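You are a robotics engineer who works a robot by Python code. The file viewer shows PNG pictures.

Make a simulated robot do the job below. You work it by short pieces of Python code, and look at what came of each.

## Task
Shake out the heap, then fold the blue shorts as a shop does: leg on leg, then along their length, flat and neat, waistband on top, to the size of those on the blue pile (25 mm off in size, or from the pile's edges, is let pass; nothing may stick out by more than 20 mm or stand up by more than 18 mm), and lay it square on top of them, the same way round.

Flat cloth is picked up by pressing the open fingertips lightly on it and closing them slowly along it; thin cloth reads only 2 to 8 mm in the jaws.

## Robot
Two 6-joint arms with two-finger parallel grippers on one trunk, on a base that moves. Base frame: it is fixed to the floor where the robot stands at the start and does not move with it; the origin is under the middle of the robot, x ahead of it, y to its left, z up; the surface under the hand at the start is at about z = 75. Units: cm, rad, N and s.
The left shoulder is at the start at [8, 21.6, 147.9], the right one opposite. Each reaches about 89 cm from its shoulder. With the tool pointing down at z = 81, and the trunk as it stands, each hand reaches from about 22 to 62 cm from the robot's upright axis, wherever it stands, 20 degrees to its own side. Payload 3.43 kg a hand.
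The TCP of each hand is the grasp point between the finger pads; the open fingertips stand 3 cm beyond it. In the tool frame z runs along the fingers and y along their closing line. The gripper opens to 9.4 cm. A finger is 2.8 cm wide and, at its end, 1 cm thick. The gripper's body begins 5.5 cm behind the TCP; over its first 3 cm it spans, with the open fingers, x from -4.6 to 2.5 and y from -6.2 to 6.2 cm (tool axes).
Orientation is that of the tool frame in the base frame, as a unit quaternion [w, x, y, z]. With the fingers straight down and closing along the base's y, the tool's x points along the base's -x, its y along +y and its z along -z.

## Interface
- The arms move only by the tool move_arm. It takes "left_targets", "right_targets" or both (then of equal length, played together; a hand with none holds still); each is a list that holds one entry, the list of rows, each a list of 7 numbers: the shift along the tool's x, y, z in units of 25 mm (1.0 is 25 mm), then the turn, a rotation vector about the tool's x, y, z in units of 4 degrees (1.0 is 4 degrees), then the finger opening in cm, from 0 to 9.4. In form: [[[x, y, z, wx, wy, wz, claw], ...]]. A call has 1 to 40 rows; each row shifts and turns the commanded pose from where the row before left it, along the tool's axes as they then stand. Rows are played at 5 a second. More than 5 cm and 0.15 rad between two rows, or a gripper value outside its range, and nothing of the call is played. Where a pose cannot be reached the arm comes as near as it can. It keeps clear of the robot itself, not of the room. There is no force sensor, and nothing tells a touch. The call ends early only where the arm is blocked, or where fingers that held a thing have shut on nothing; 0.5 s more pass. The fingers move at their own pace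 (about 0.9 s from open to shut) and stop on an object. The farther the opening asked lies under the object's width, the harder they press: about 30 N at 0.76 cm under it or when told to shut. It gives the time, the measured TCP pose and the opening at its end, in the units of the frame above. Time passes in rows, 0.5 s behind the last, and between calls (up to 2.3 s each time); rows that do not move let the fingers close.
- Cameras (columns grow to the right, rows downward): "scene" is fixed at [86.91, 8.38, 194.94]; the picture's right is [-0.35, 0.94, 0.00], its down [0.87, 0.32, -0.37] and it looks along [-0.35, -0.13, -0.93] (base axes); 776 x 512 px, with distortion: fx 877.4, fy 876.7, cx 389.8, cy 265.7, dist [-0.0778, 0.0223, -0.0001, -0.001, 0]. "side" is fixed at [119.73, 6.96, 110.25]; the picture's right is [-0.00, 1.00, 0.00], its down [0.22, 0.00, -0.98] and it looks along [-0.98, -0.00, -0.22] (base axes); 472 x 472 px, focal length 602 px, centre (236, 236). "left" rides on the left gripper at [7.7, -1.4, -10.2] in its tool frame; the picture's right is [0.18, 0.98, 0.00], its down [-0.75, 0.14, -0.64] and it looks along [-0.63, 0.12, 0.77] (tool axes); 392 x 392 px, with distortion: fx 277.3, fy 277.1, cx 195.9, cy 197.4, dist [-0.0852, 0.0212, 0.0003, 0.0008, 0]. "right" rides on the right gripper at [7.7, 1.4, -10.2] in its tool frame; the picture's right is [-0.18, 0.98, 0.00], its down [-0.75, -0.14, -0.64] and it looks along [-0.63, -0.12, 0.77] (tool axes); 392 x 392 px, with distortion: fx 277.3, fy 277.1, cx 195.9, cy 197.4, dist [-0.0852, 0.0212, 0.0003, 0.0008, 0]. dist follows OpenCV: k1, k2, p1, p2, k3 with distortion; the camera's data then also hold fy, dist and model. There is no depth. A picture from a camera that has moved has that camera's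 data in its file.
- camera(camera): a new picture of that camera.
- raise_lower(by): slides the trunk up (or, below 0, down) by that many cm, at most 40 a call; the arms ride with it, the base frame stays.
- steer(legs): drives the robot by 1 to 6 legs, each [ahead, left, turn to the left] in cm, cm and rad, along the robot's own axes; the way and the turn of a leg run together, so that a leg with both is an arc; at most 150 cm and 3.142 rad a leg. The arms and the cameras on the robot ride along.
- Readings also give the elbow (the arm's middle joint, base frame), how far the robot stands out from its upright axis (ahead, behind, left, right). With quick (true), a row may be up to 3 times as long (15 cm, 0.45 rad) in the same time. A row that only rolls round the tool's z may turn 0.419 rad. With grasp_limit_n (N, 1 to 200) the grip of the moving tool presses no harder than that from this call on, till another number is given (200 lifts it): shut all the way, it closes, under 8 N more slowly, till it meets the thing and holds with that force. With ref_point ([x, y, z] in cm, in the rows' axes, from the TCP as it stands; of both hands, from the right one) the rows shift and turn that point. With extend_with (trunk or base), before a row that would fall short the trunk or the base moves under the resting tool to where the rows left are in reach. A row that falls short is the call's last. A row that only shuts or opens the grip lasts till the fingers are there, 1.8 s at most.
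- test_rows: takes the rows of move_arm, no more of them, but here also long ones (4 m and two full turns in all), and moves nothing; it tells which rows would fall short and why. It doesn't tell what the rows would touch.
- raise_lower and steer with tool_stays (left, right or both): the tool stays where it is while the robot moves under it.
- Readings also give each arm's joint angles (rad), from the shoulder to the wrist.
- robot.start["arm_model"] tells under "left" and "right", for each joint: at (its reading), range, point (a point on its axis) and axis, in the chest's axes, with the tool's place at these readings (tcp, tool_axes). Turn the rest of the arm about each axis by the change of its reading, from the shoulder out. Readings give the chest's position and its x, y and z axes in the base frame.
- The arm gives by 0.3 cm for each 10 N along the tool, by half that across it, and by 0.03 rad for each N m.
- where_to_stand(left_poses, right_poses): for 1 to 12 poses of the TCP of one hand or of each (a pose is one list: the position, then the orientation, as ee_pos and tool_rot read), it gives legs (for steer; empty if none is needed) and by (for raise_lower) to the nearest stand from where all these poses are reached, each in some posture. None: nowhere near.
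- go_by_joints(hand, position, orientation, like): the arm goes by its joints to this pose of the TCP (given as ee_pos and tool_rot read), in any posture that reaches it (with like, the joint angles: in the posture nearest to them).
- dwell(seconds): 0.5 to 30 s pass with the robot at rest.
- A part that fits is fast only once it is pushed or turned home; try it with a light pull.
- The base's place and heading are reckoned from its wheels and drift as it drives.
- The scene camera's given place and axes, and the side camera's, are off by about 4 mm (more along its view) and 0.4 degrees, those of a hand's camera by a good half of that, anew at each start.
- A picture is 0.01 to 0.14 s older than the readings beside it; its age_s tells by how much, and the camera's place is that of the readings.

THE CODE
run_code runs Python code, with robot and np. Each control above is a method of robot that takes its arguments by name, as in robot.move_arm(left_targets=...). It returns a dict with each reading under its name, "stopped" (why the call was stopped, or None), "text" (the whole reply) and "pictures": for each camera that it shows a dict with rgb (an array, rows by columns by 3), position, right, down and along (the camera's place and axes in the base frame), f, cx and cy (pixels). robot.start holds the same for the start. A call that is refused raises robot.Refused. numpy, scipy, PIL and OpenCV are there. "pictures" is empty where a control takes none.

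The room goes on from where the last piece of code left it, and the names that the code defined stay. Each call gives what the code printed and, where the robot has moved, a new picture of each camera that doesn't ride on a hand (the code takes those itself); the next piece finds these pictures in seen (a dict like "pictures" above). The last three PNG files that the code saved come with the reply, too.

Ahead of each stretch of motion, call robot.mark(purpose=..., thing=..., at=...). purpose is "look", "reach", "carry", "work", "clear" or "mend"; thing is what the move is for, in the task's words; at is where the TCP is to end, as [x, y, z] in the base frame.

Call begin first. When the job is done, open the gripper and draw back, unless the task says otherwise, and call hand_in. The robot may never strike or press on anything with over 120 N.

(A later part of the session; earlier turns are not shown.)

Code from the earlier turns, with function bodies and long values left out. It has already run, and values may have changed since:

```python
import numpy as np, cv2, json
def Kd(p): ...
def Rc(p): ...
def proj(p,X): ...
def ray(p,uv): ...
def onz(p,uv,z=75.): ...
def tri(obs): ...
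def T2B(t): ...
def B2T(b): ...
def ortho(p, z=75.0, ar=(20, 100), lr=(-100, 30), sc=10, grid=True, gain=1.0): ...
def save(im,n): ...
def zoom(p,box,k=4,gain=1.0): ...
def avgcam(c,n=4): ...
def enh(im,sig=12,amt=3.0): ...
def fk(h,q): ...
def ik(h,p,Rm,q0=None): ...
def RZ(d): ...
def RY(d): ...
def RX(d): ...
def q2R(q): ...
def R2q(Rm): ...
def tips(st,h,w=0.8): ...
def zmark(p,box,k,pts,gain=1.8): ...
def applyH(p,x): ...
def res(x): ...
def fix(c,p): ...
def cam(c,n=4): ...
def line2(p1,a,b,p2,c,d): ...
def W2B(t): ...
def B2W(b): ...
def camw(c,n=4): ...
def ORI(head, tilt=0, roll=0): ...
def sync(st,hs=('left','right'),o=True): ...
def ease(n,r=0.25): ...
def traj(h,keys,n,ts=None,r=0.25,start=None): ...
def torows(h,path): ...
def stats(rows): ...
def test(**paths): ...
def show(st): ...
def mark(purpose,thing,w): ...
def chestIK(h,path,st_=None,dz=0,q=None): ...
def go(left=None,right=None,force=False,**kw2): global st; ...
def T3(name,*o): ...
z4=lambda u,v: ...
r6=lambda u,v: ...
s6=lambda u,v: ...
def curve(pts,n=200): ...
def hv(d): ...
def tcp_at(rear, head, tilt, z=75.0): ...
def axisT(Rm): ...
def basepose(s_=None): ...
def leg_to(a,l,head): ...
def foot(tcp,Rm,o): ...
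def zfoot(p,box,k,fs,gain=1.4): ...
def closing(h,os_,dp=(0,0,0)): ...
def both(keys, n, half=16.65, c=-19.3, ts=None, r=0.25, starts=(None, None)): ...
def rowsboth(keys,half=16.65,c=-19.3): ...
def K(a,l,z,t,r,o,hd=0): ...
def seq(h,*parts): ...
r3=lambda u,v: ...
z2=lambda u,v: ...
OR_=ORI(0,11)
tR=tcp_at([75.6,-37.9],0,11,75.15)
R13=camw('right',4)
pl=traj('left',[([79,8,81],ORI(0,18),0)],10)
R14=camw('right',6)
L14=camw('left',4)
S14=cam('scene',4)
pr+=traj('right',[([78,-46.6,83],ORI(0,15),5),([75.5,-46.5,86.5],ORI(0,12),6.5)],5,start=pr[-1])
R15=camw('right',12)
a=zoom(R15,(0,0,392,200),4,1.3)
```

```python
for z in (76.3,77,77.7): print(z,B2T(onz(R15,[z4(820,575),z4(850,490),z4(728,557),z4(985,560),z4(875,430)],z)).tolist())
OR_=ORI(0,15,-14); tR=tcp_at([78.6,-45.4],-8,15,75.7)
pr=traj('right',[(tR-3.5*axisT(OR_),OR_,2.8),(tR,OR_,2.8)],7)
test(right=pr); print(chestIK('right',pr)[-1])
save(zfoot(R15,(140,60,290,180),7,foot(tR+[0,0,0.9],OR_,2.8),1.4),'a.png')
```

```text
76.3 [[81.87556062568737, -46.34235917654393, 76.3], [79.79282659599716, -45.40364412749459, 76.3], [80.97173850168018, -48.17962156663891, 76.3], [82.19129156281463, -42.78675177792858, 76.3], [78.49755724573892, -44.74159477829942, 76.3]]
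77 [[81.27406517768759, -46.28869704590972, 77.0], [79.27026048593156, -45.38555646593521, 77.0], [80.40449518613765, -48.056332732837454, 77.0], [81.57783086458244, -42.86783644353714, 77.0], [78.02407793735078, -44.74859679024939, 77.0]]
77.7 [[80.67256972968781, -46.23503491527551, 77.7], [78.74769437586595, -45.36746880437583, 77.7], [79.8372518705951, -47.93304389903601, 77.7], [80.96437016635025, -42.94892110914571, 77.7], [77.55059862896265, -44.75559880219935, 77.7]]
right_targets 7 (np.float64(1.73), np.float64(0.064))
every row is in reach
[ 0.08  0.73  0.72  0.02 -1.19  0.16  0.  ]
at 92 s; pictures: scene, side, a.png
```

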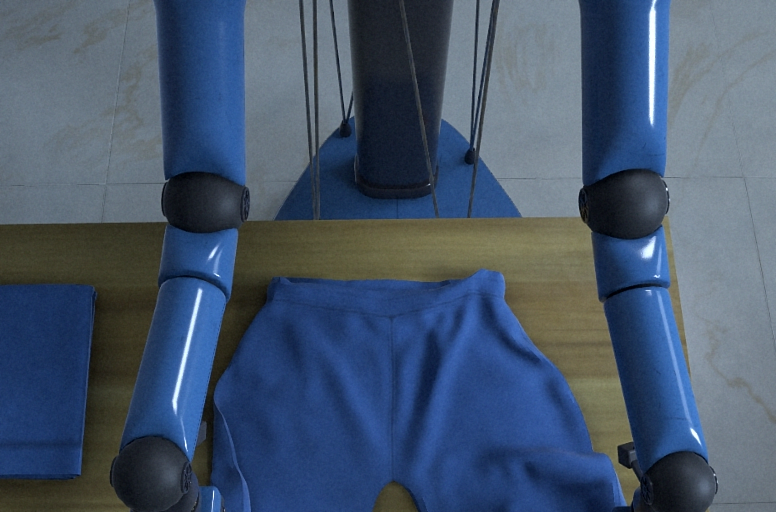

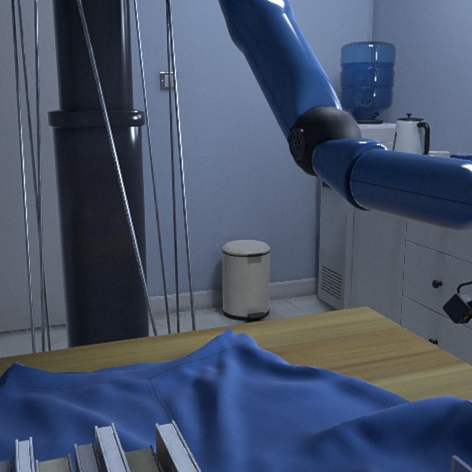

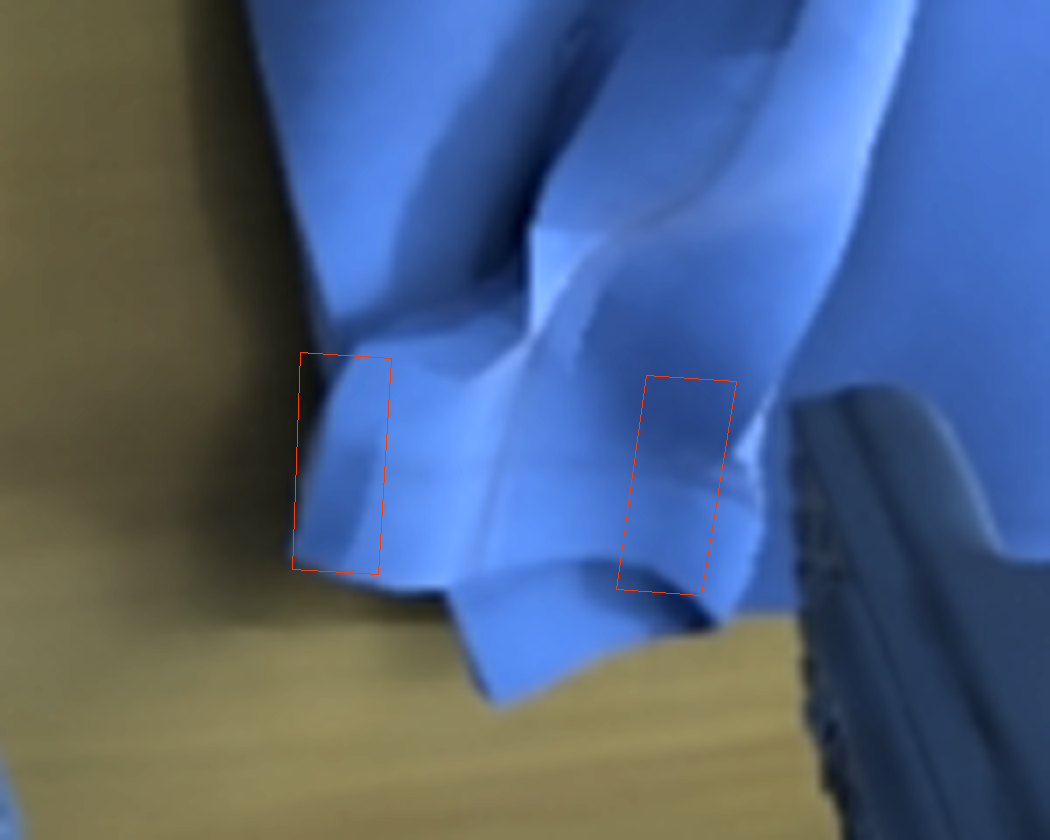

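```python
tR=tR+[0.25,0,0]
mark("mend","outer hem corner of the right leg",tR)
pr=traj('right',[(tR-3.5*axisT(OR_),OR_,2.8),(tR,OR_,2.8)],8)
go(right=pr)
R16=camw('right',3)
go(right=closing('right',[2.3,1.8,1.3,0,0],(0,0,-0.05)))
R17=camw('right',3)
save(np.hstack([zoom(R16,(80,20,300,220),3.5,1.6),zoom(R17,(80,20,300,220),3.5,1.6)]),'c.png')
```

```text
left W [79.02  8.   80.95] err [ 0.02  0.   -0.05] rot err 0.2 open 0.27 q [0.105, 0.661, 0.0, 0.897, 0.037, -1.248, -0.108]
right W [ 79.26 -45.4   78.88] err [-0.06  0.07 -0.05] rot err 0.3 open 2.7 q [0.077, 0.742, 0.0, 0.696, 0.024, -1.18, 0.161]
clock 93.9 chest [  8.07 -19.28 130.84] stopped None
["right joints allow a turn about the tool's z of: [2.793, -3.142]"]
left W [79.02  8.   80.96] err [ 0.02  0.   -0.04] rot err 0.2 open 0.27 q [0.105, 0.661, 0.0, 0.897, 0.037, -1.25, -0.108]
right W [ 79.34 -45.45  78.87] err [ 0.01  0.02 -0.01] rot err 0.3 open 0.46 q [0.077, 0.747, 0.0, 0.684, 0.023, -1.176, 0.161]
clock 100.7 chest [  8.07 -19.28 130.84] stopped None
["right joints allow a turn about the tool's z of: [2.793, -3.142]"]
at 101 s; pictures: scene, side, c.png
```

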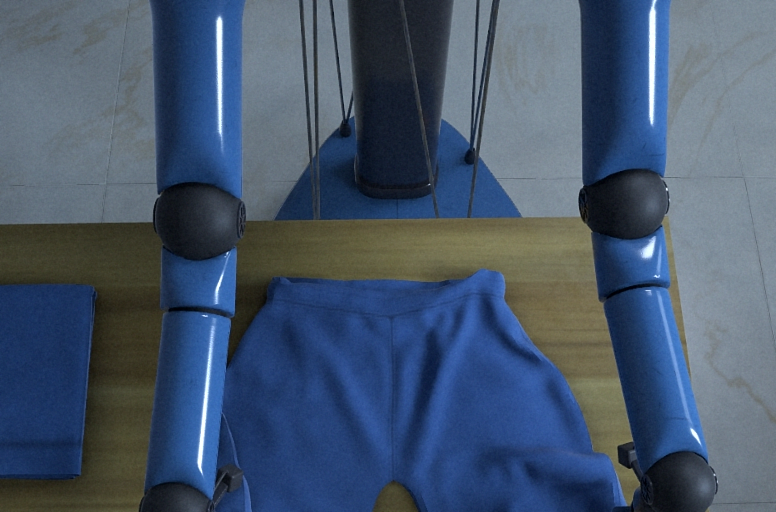

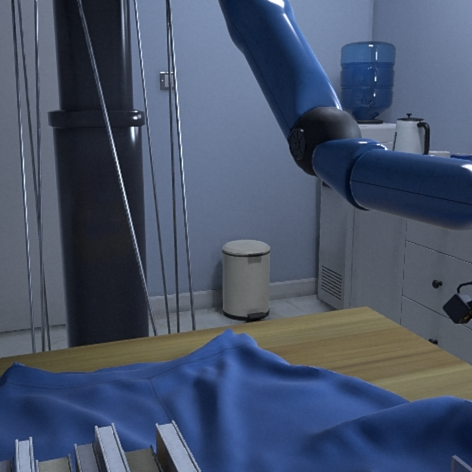

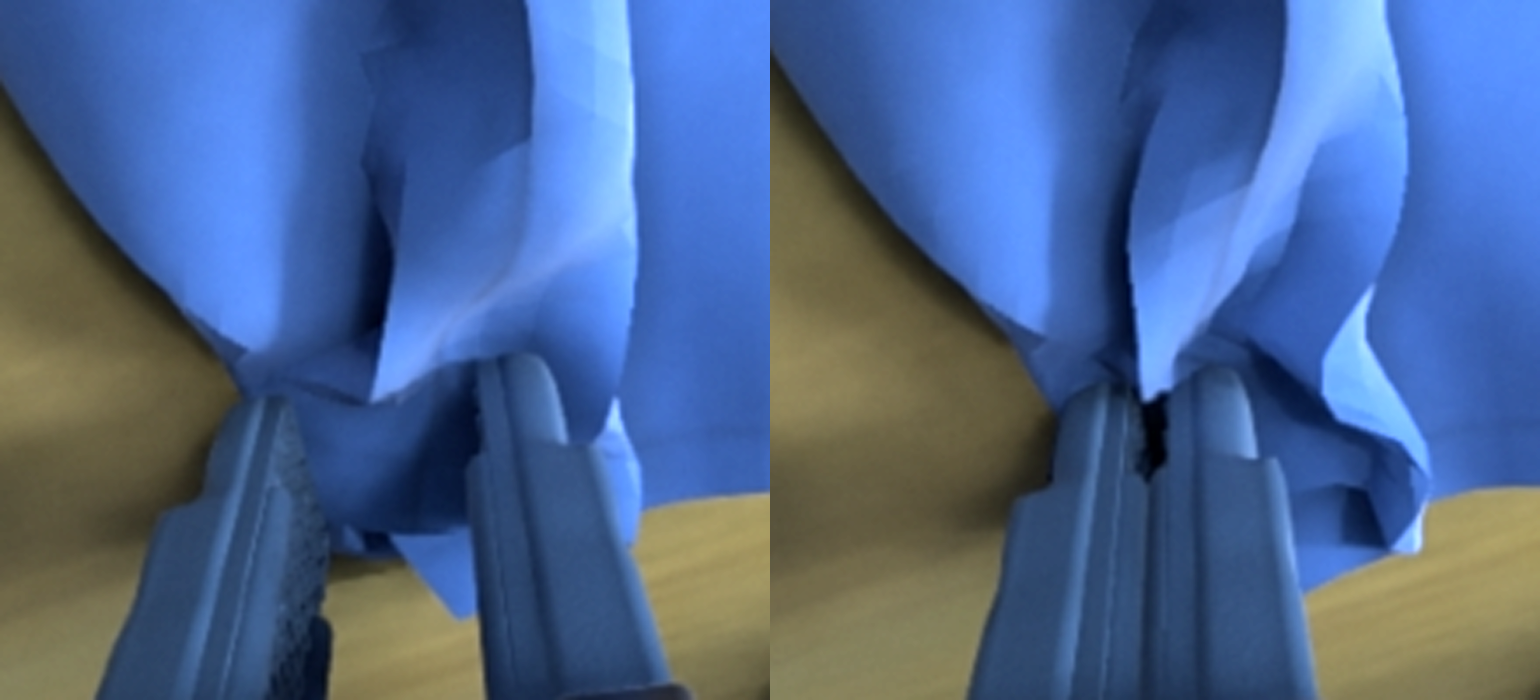

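```python
mark("mend","right leg of the blue shorts (turn the flap out)",[79,-52.3,82])
pr=traj('right',[([79,-46.3,83.5],ORI(0,15,-10),0),([78.8,-49.5,86],ORI(0,15,-8),0),([79,-52.3,82.5],ORI(0,17,-8),0)],10)
pl=traj('left',[([79,7,81],ORI(0,18),0)],10)
go(left=pl,right=pr)
R14=camw('right',6); L14=camw('left',4); S14=cam('scene',4)
save(np.hstack([zoom(R14,(0,0,392,260),2,1.6),zoom(L14,(0,0,392,260),2,1.4)]),'c.png')
save(ortho(S14,75.5,(24,74),(-60,22),16,gain=1.7),'b.png')
```

```text
left W [79.01  7.05 80.87] err [ 0.01  0.05 -0.13] rot err 0.2 open 0.27 q [0.087, 0.656, 0.0, 0.904, 0.03, -1.25, -0.091]
right W [ 78.97 -52.22  82.33] err [-0.03  0.08 -0.17] rot err 0.1 open 0.19 q [0.195, 0.705, 0.0, 0.866, 0.059, -1.283, -0.066]
clock 103.2 chest [  8.12 -19.28 130.84] stopped None
["left joints allow a turn about the tool's z of: [2.793, -2.967]", "right joints allow a turn about the tool's z of: [2.967, -2.793]"]
at 104 s; pictures: scene, side, c.png, b.png
```

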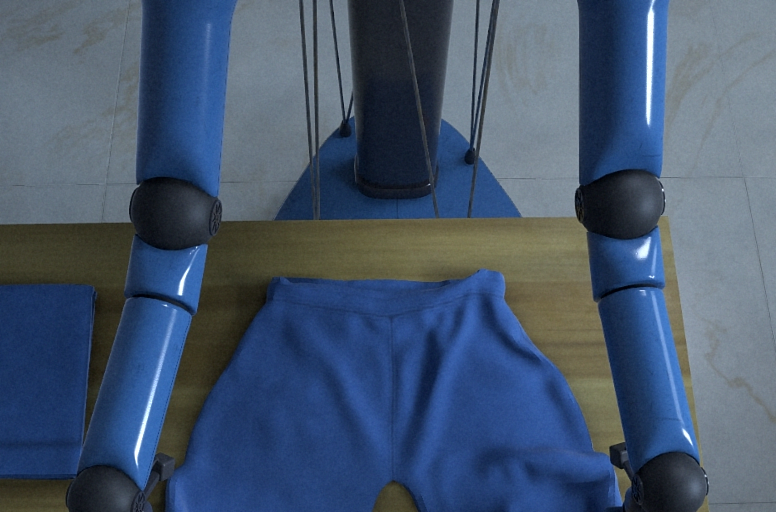

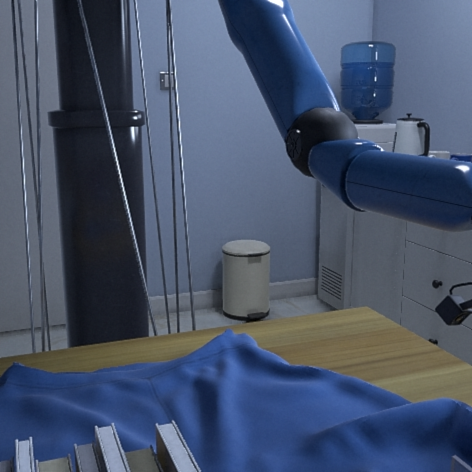

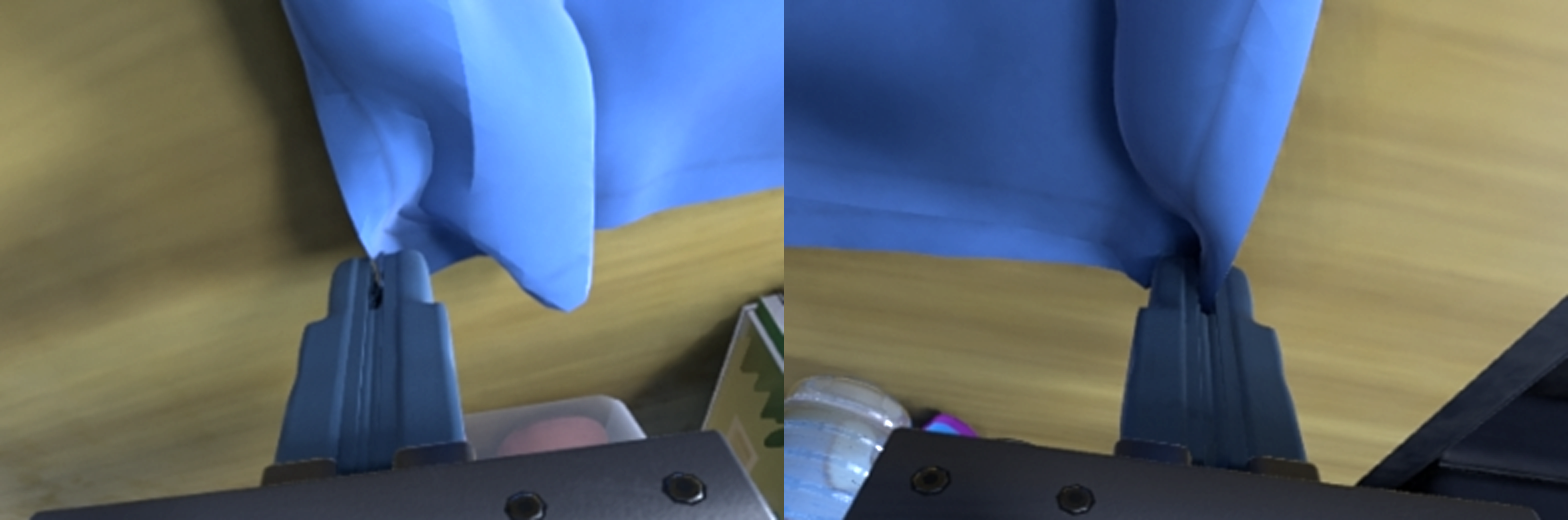

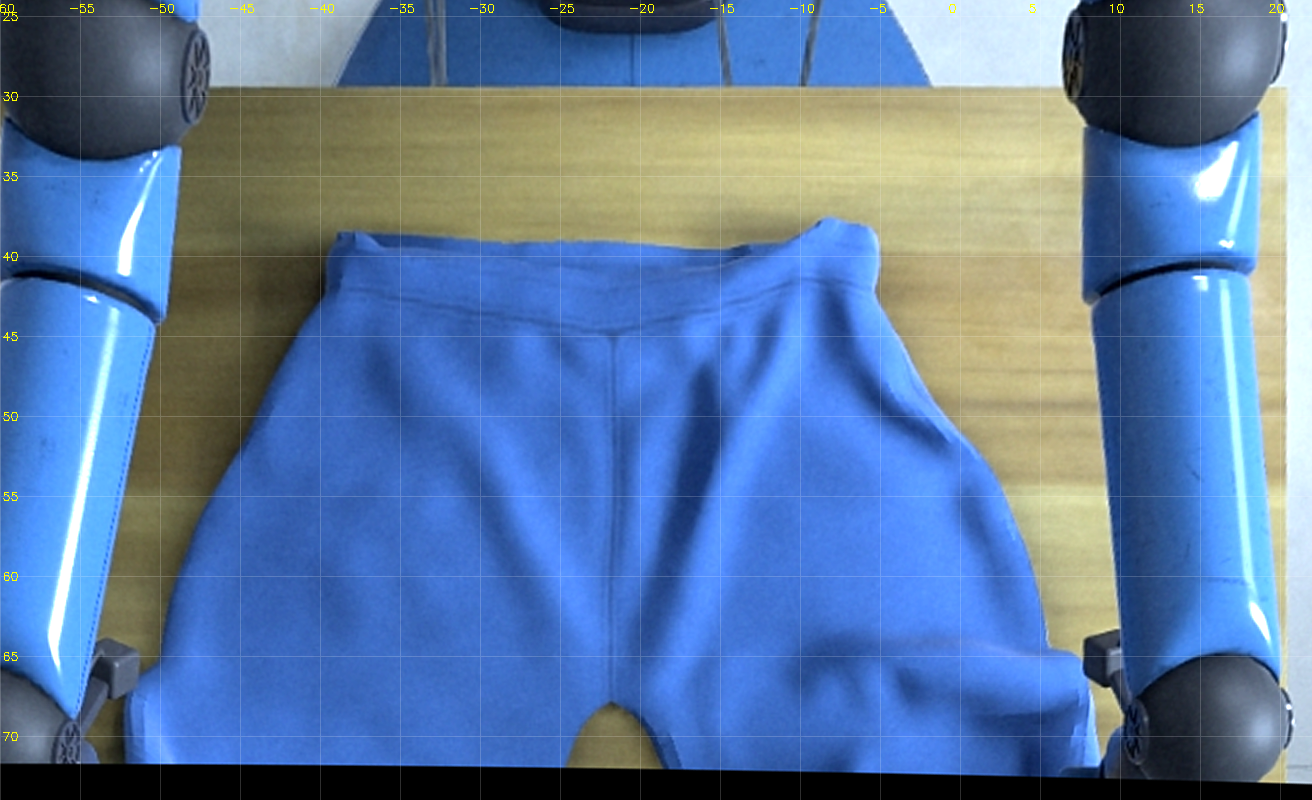

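```python
mark("reach","left waistband corner of the blue shorts",[40,-5.8,78])
pl=traj('left',[([79.2,7.6,79.2],ORI(0,18),0)],2)
pl+=[(pl[-1][0],pl[-1][1],3.0)]
pl+=traj('left',[([77.5,8.5,83.5],ORI(0,16),4),([66,5,87],ORI(0,14),4.6),([48,-3,86],ORI(0,12),4.6),([39.5,-5.6,83.5],ORI(0,8),4.6)],16,start=pl[-1])
print(stats(torows('left',pl)));print(chestIK('left',pl)[::3])
go(left=pl)
L18=camw('left',6); S18=cam('scene',4); D18=cam('side',4)
save(np.hstack([zoom(L18,(60,0,330,230),3,1.4),zoom(D18,(170,270,305,385),6,1.8)]),'c.png')
```

```text
(np.float64(3.97), np.float64(0.024))
[[ 0.09  0.67  0.86  0.03 -1.22 -0.09  0.  ]
 [ 0.1   0.66  0.88  0.03 -1.24 -0.11  0.  ]
 [ 0.11  0.53  1.27  0.03 -1.53 -0.1   0.  ]
 [ 0.05  0.25  1.76  0.01 -1.77 -0.04  0.  ]
 [-0.08  0.01  2.06 -0.02 -1.85  0.07  0.  ]
 [-0.25 -0.22  2.25 -0.05 -1.85  0.23  0.  ]
 [-0.36 -0.35  2.3  -0.05 -1.82  0.35  0.  ]]
left W [39.47 -5.46 83.5 ] err [-0.03  0.14  0.  ] rot err 0.2 open 4.67 q [-0.358, -0.351, 0.0, 2.299, -0.051, -1.817, 0.342]
right W [ 78.98 -52.22  82.37] err [-0.02  0.08 -0.13] rot err 0.3 open 0.19 q [0.195, 0.707, 0.0, 0.864, 0.059, -1.283, -0.066]
clock 108.6 chest [  8.08 -19.28 130.84] stopped None
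["left joints allow a turn about the tool's z of: [3.316, -2.618]"]
at 109 s; pictures: scene, side, c.png
```

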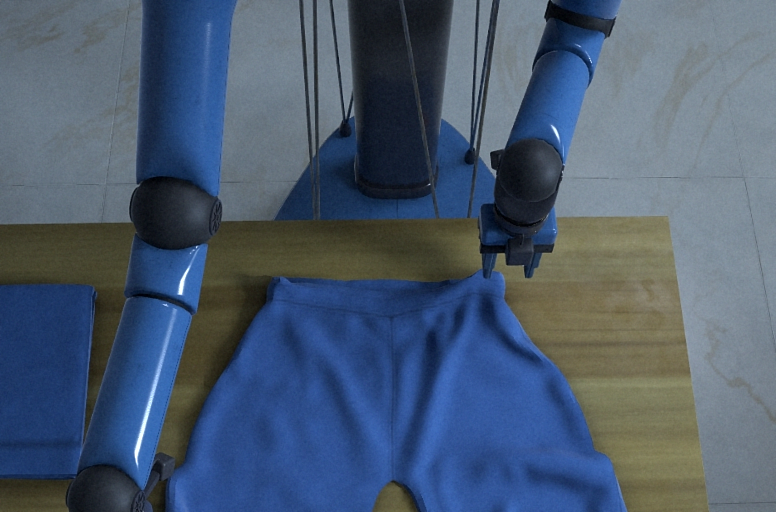

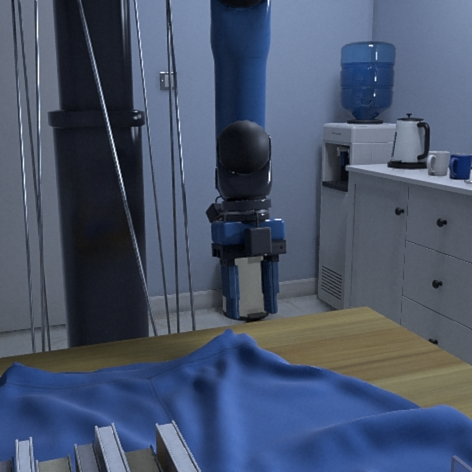

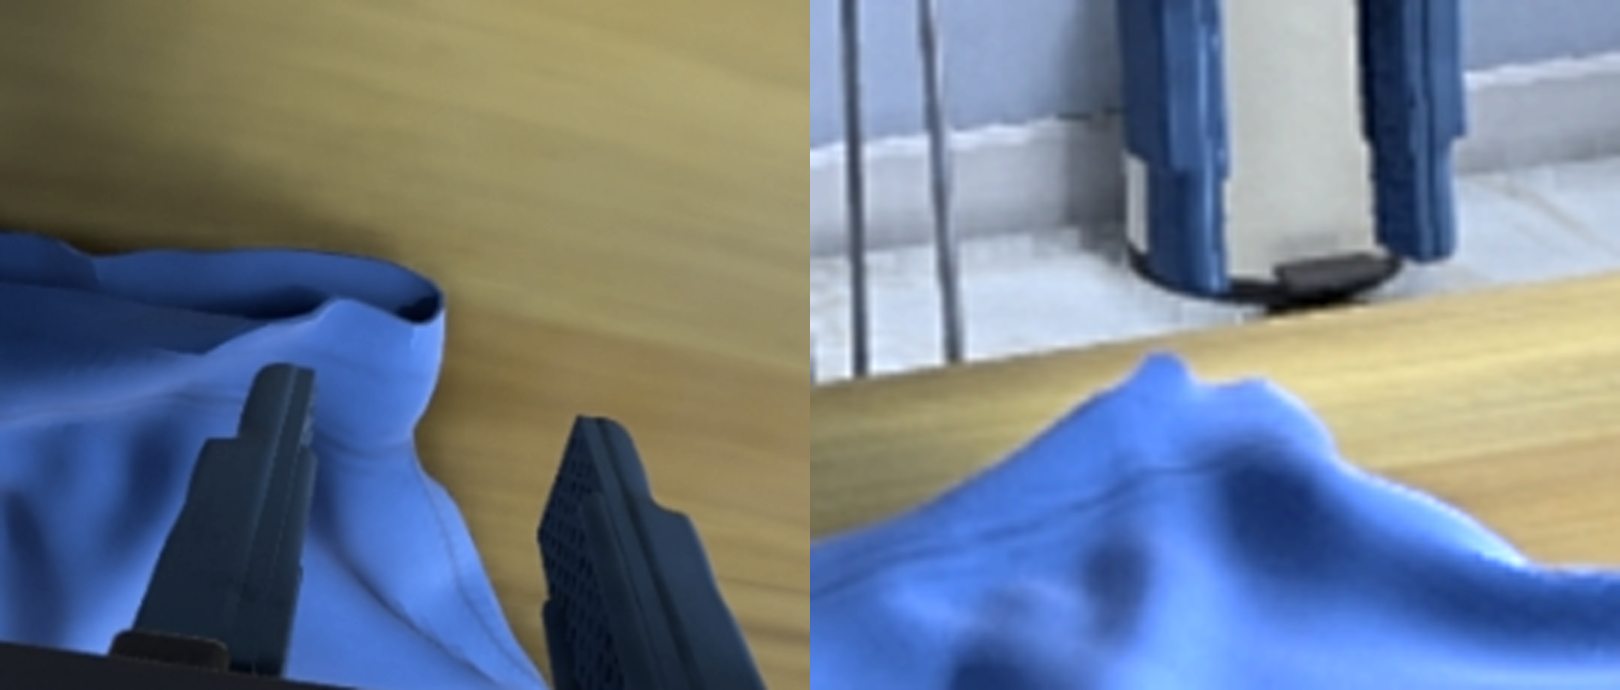

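```python
print(B2T(onz(L18,[r3(445,300),r3(415,322),r3(415,430),r3(340,298)],76.3)),B2T(onz(L18,[r3(330,252),r3(420,275)],75.3)))
OL=ORI(0,4); tL=tcp_at([39.2,-5.9],0,4,75.05)
save(zfoot(L18,(100,50,300,200),5,foot(tL,OL,4.6),1.4),'a.png')
```

```text
[[39.01 -5.43 76.3 ]
 [39.64 -5.96 76.3 ]
 [42.49 -5.43 76.3 ]
 [39.39 -7.64 76.3 ]] [[38.89 -8.01 75.3 ]
 [39.04 -5.98 75.3 ]]
at 109 s; pictures: a.png
```

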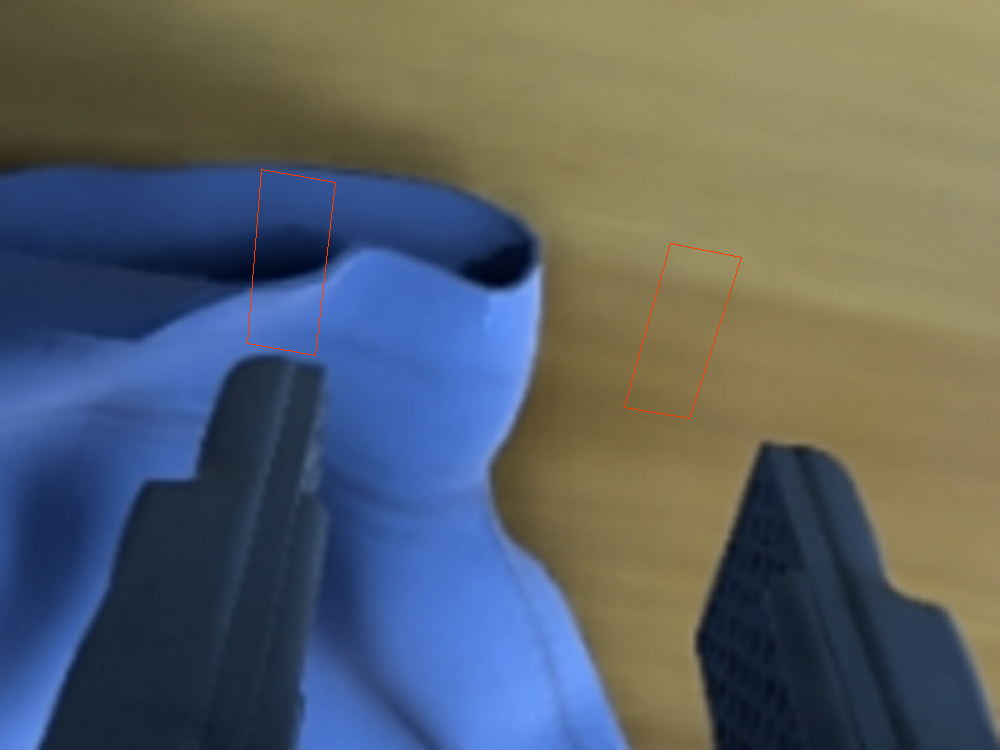

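```python
tL=tcp_at([39.3,-5.8],0,4,75.15)
pl=traj('left',[(tL,OL,4.6)],5)
go(left=pl)
go(left=closing('left',[3.8,3.0,2.2,1.4,0],(0,0,0.0)))
mark("work","blue shorts (pull flat)",[36.8,-4.8,79.5])
pl=traj('left',[([39.8,-5.6,79.6],ORI(0,5),0),([36.6,-4.8,79.6],ORI(0,5),0)],7)
pr=traj('right',[([79.3,-51.5,80],ORI(0,18,-8),0)],7)
go(left=pl,right=pr)
R14=camw('right',6); L14=camw('left',4); S14=cam('scene',4)
save(np.hstack([zoom(R14,(0,0,392,260),2,1.6),zoom(L14,(0,0,392,260),2,1.4)]),'c.png')
save(ortho(S14,75.5,(24,74),(-60,22),16,gain=1.7),'b.png')
```

```text
left W [40.35 -5.73 78.37] err [-0.04  0.07  0.14] rot err 0.2 open 4.64 q [-0.333, -0.312, 0.0, 2.112, -0.021, -1.73, 0.33]
right W [ 78.93 -52.21  82.4 ] err [-0.07  0.09 -0.1 ] rot err 0.1 open 0.19 q [0.195, 0.707, 0.0, 0.862, 0.059, -1.283, -0.066]
clock 110.1 chest [  8.   -19.29 130.85] stopped None
["left joints allow a turn about the tool's z of: [3.316, -2.618]"]
left W [40.39 -5.74 78.39] err [0.   0.06 0.16] rot err 0.4 open 0.84 q [-0.33, -0.312, 0.0, 2.112, -0.019, -1.731, 0.326]
right W [ 78.96 -52.24  82.38] err [-0.04  0.06 -0.12] rot err 0.3 open 0.19 q [0.195, 0.707, 0.0, 0.864, 0.059, -1.283, -0.066]
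clock 116.8 chest [  8.06 -19.3  130.84] stopped None
["left joints allow a turn about the tool's z of: [3.316, -2.618]"]
left W [36.65 -4.69 79.58] err [ 0.05  0.11 -0.02] rot err 0.4 open 0.8 q [-0.347, -0.433, 0.0, 2.232, -0.024, -1.716, 0.342]
right W [ 79.27 -51.41  79.9 ] err [-0.03  0.09 -0.1 ] rot err 0.3 open 0.19 q [0.182, 0.719, 0.0, 0.761, 0.061, -1.176, -0.058]
clock 118.6 chest [  8.09 -19.28 130.84] stopped None
["left joints allow a turn about the tool's z of: [3.316, -2.618]", "right joints allow a turn about the tool's z of: [2.967, -2.967]"]
at 119 s; pictures: scene, side, c.png, b.png
```

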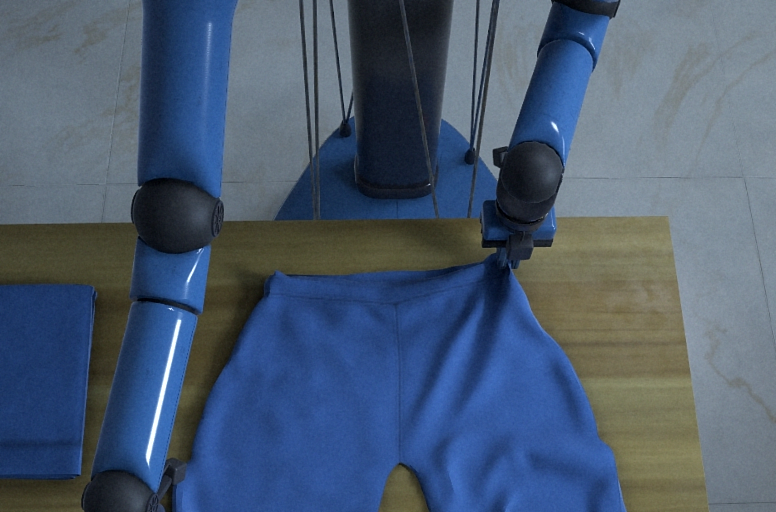

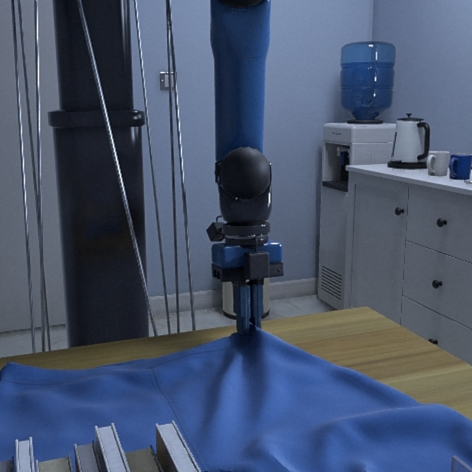

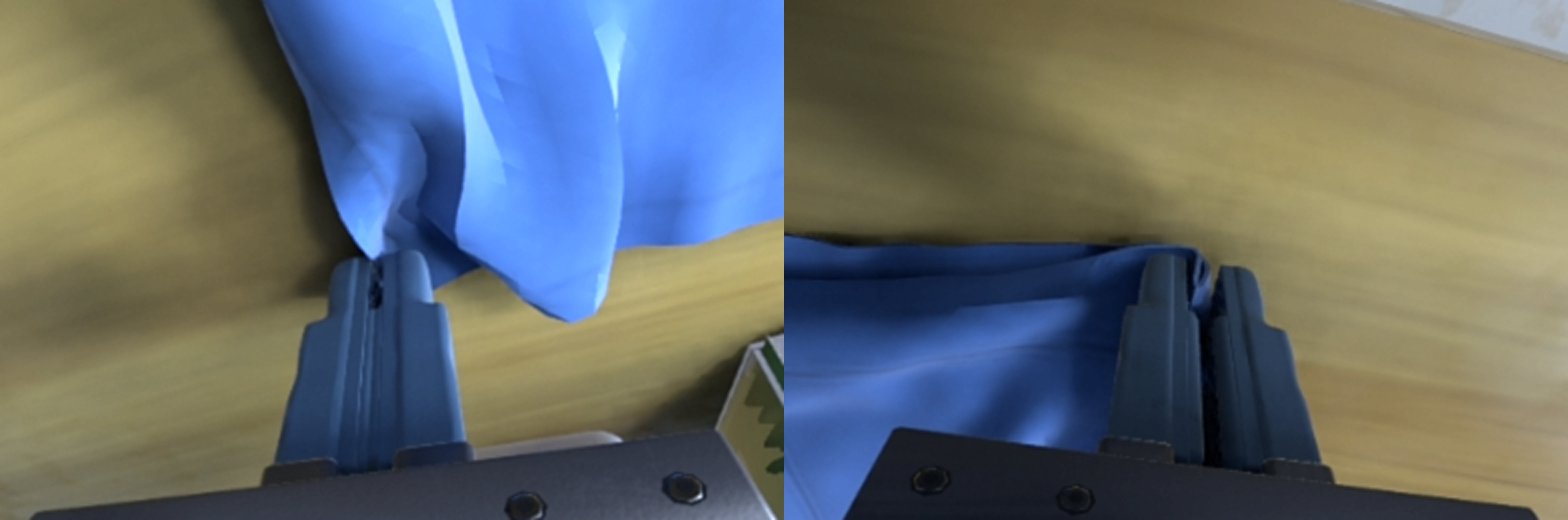

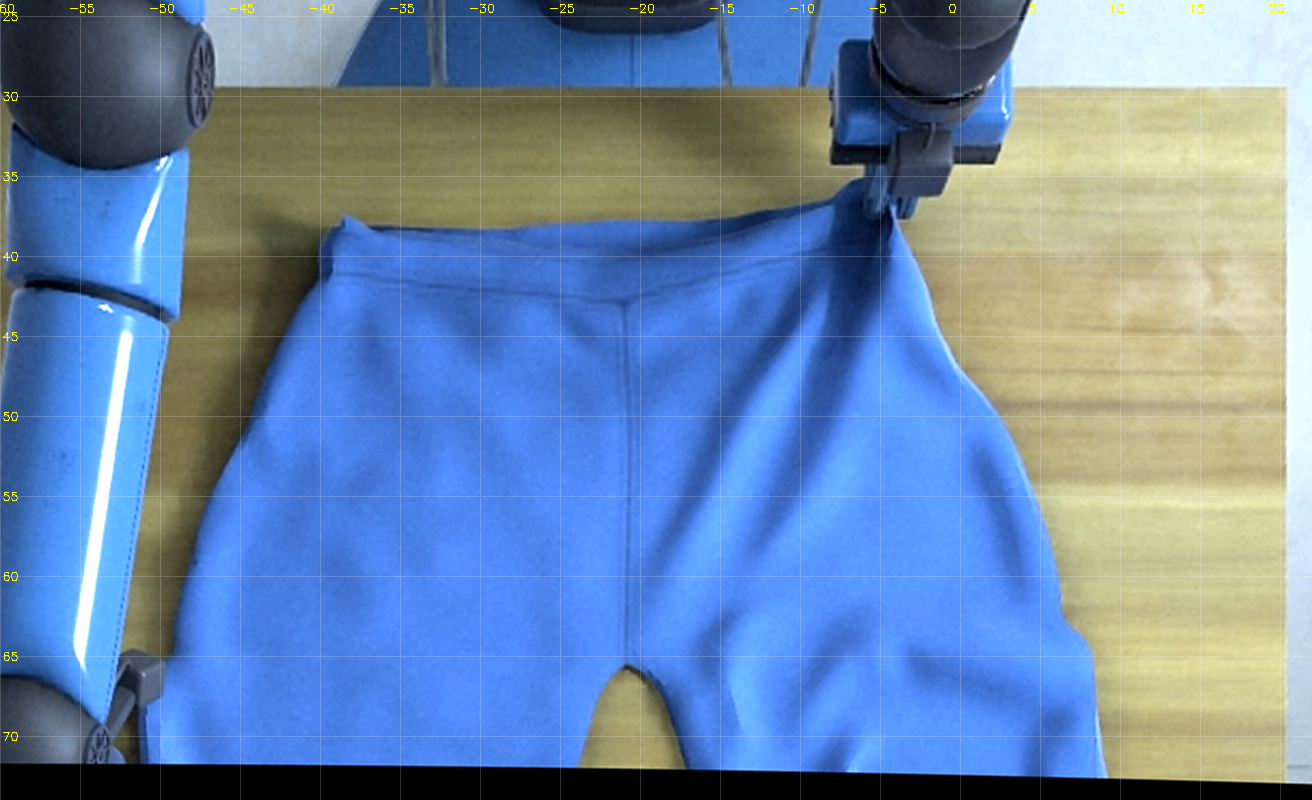

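```python
pl=traj('left',[([35.4,-4.6,79.6],ORI(0,5),0)],4)
pr=traj('right',[([79.7,-53.4,80.2],ORI(0,19,-8),0)],4)
go(left=pl,right=pr)
R14=camw('right',6); S14=cam('scene',4)
save(zoom(R14,(0,0,392,260),3,1.4),'c.png')
save(ortho(S14,75.5,(24,74),(-60,22),16,gain=1.7),'b.png')
```

```text
left W [35.44 -4.54 79.53] err [ 0.04  0.06 -0.07] rot err 0.2 open 0.8 q [-0.368, -0.468, 0.0, 2.253, -0.033, -1.702, 0.363]
right W [ 79.63 -53.33  80.04] err [-0.07  0.07 -0.16] rot err 0.3 open 0.19 q [0.213, 0.738, 0.0, 0.726, 0.073, -1.143, -0.093]
clock 120.2 chest [  8.1  -19.28 130.84] stopped None
["left joints allow a turn about the tool's z of: [3.316, -2.618]", "right joints allow a turn about the tool's z of: [2.967, -2.793]"]
at 120 s; pictures: scene, side, c.png, b.png
```

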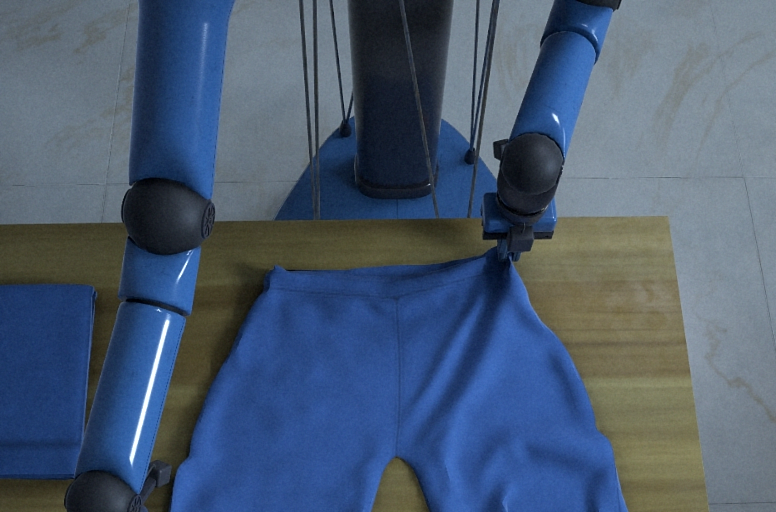

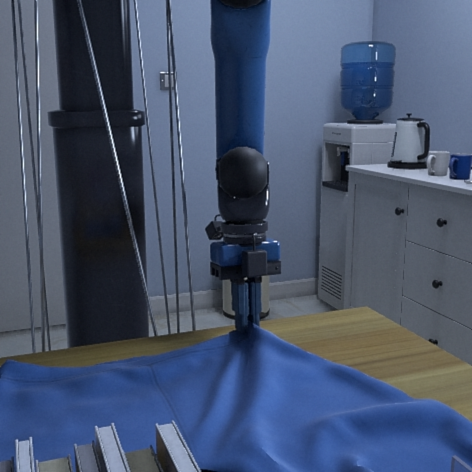

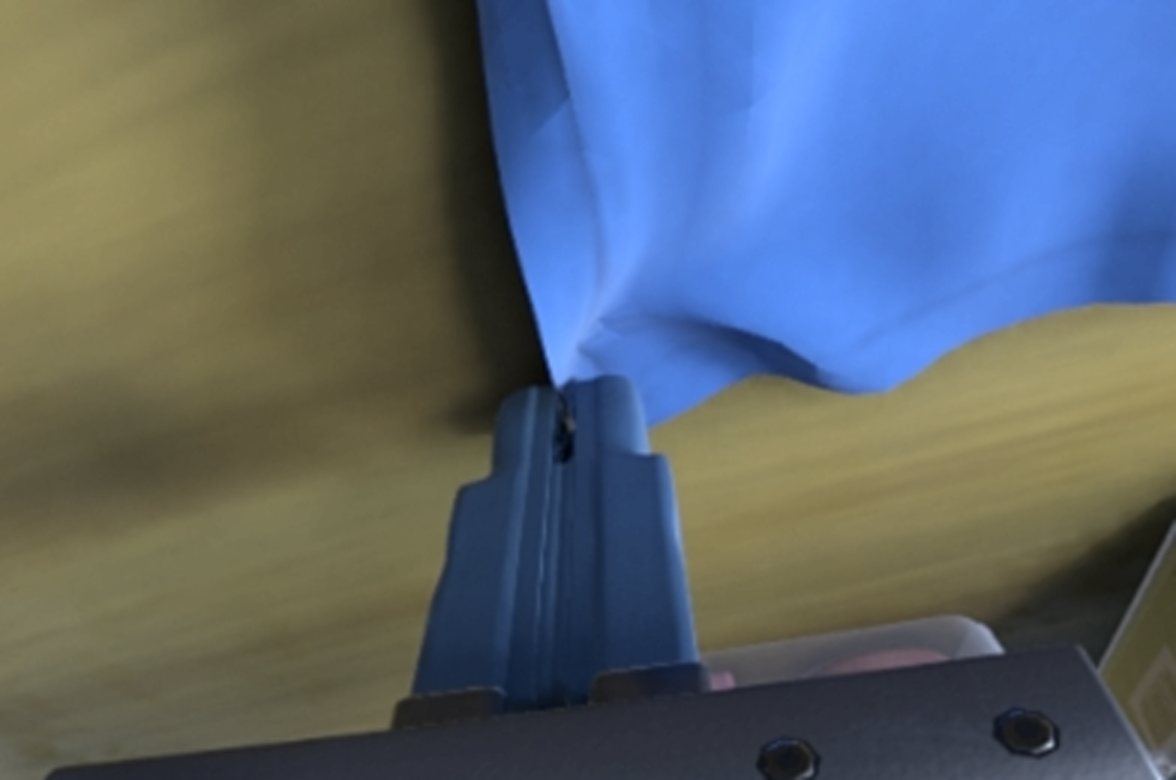

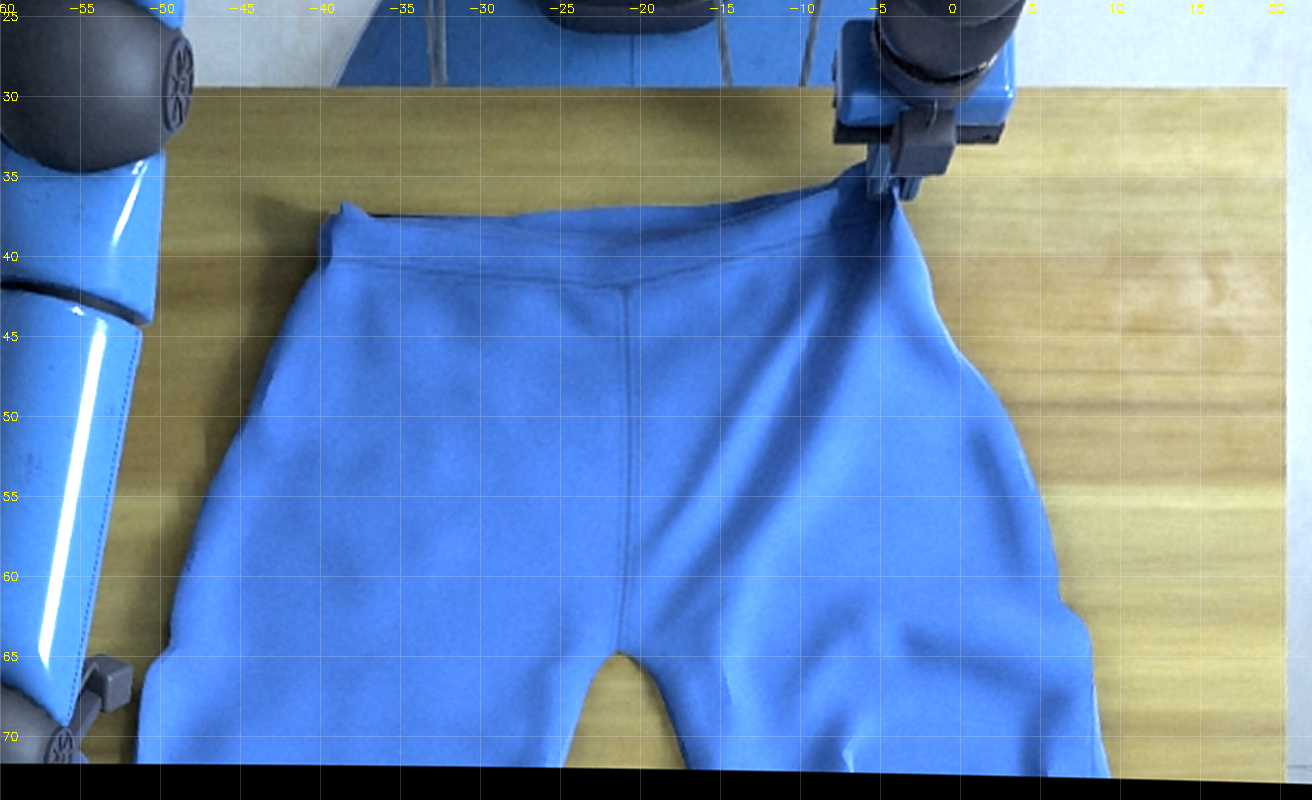

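```python
mark("work","right leg of the blue shorts (lay flat)",[80.9,-51.9,78.9])
pl=traj('left',[([34.4,-4.7,79.6],ORI(0,5),0)],4)
pr=traj('right',[([80.9,-51.9,79.0],ORI(0,23,-6),0)],4)
go(left=pl,right=pr)
mark("clear","right leg of the blue shorts",[75,-48,90])
pr=closing('right',[2.6])
pr+=traj('right',[([79.6,-52.2,82.5],ORI(0,21,-5),3.5),([73,-46,91],ORI(0,14),5)],7,start=pr[-1])
go(right=pr)
R19=camw('right',6); S19=cam('scene',4)
save(ortho(R19,75.5,(66,94),(-62,-14),24,gain=1.5),'c.png')
save(ortho(S19,75.5,(24,74),(-60,22),16,gain=1.7),'b.png')
```

```text
left W [34.4  -4.63 79.56] err [ 0.    0.07 -0.04] rot err 0.2 open 0.8 q [-0.394, -0.496, 0.0, 2.269, -0.035, -1.691, 0.389]
right W [ 80.82 -51.83  79.  ] err [-0.08  0.07  0.  ] rot err 0.3 open 0.19 q [0.187, 0.735, 0.0, 0.681, 0.08, -1.023, -0.11]
clock 121.5 chest [  8.05 -19.29 130.84] stopped None
["left joints allow a turn about the tool's z of: [3.316, -2.618]", "right joints allow a turn about the tool's z of: [3.142, -2.793]"]
left W [34.41 -4.61 79.55] err [ 0.01  0.09 -0.05] rot err 0.2 open 0.8 q [-0.394, -0.496, 0.0, 2.269, -0.035, -1.693, 0.387]
right W [ 72.93 -45.93  90.88] err [-0.07  0.07 -0.12] rot err 0.3 open 4.86 q [0.096, 0.532, 0.0, 1.45, 0.026, -1.738, -0.087]
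clock 124.0 chest [  8.08 -19.28 130.84] stopped None
["right joints allow a turn about the tool's z of: [2.967, -2.793]"]
at 124 s; pictures: scene, side, c.png, b.png
```

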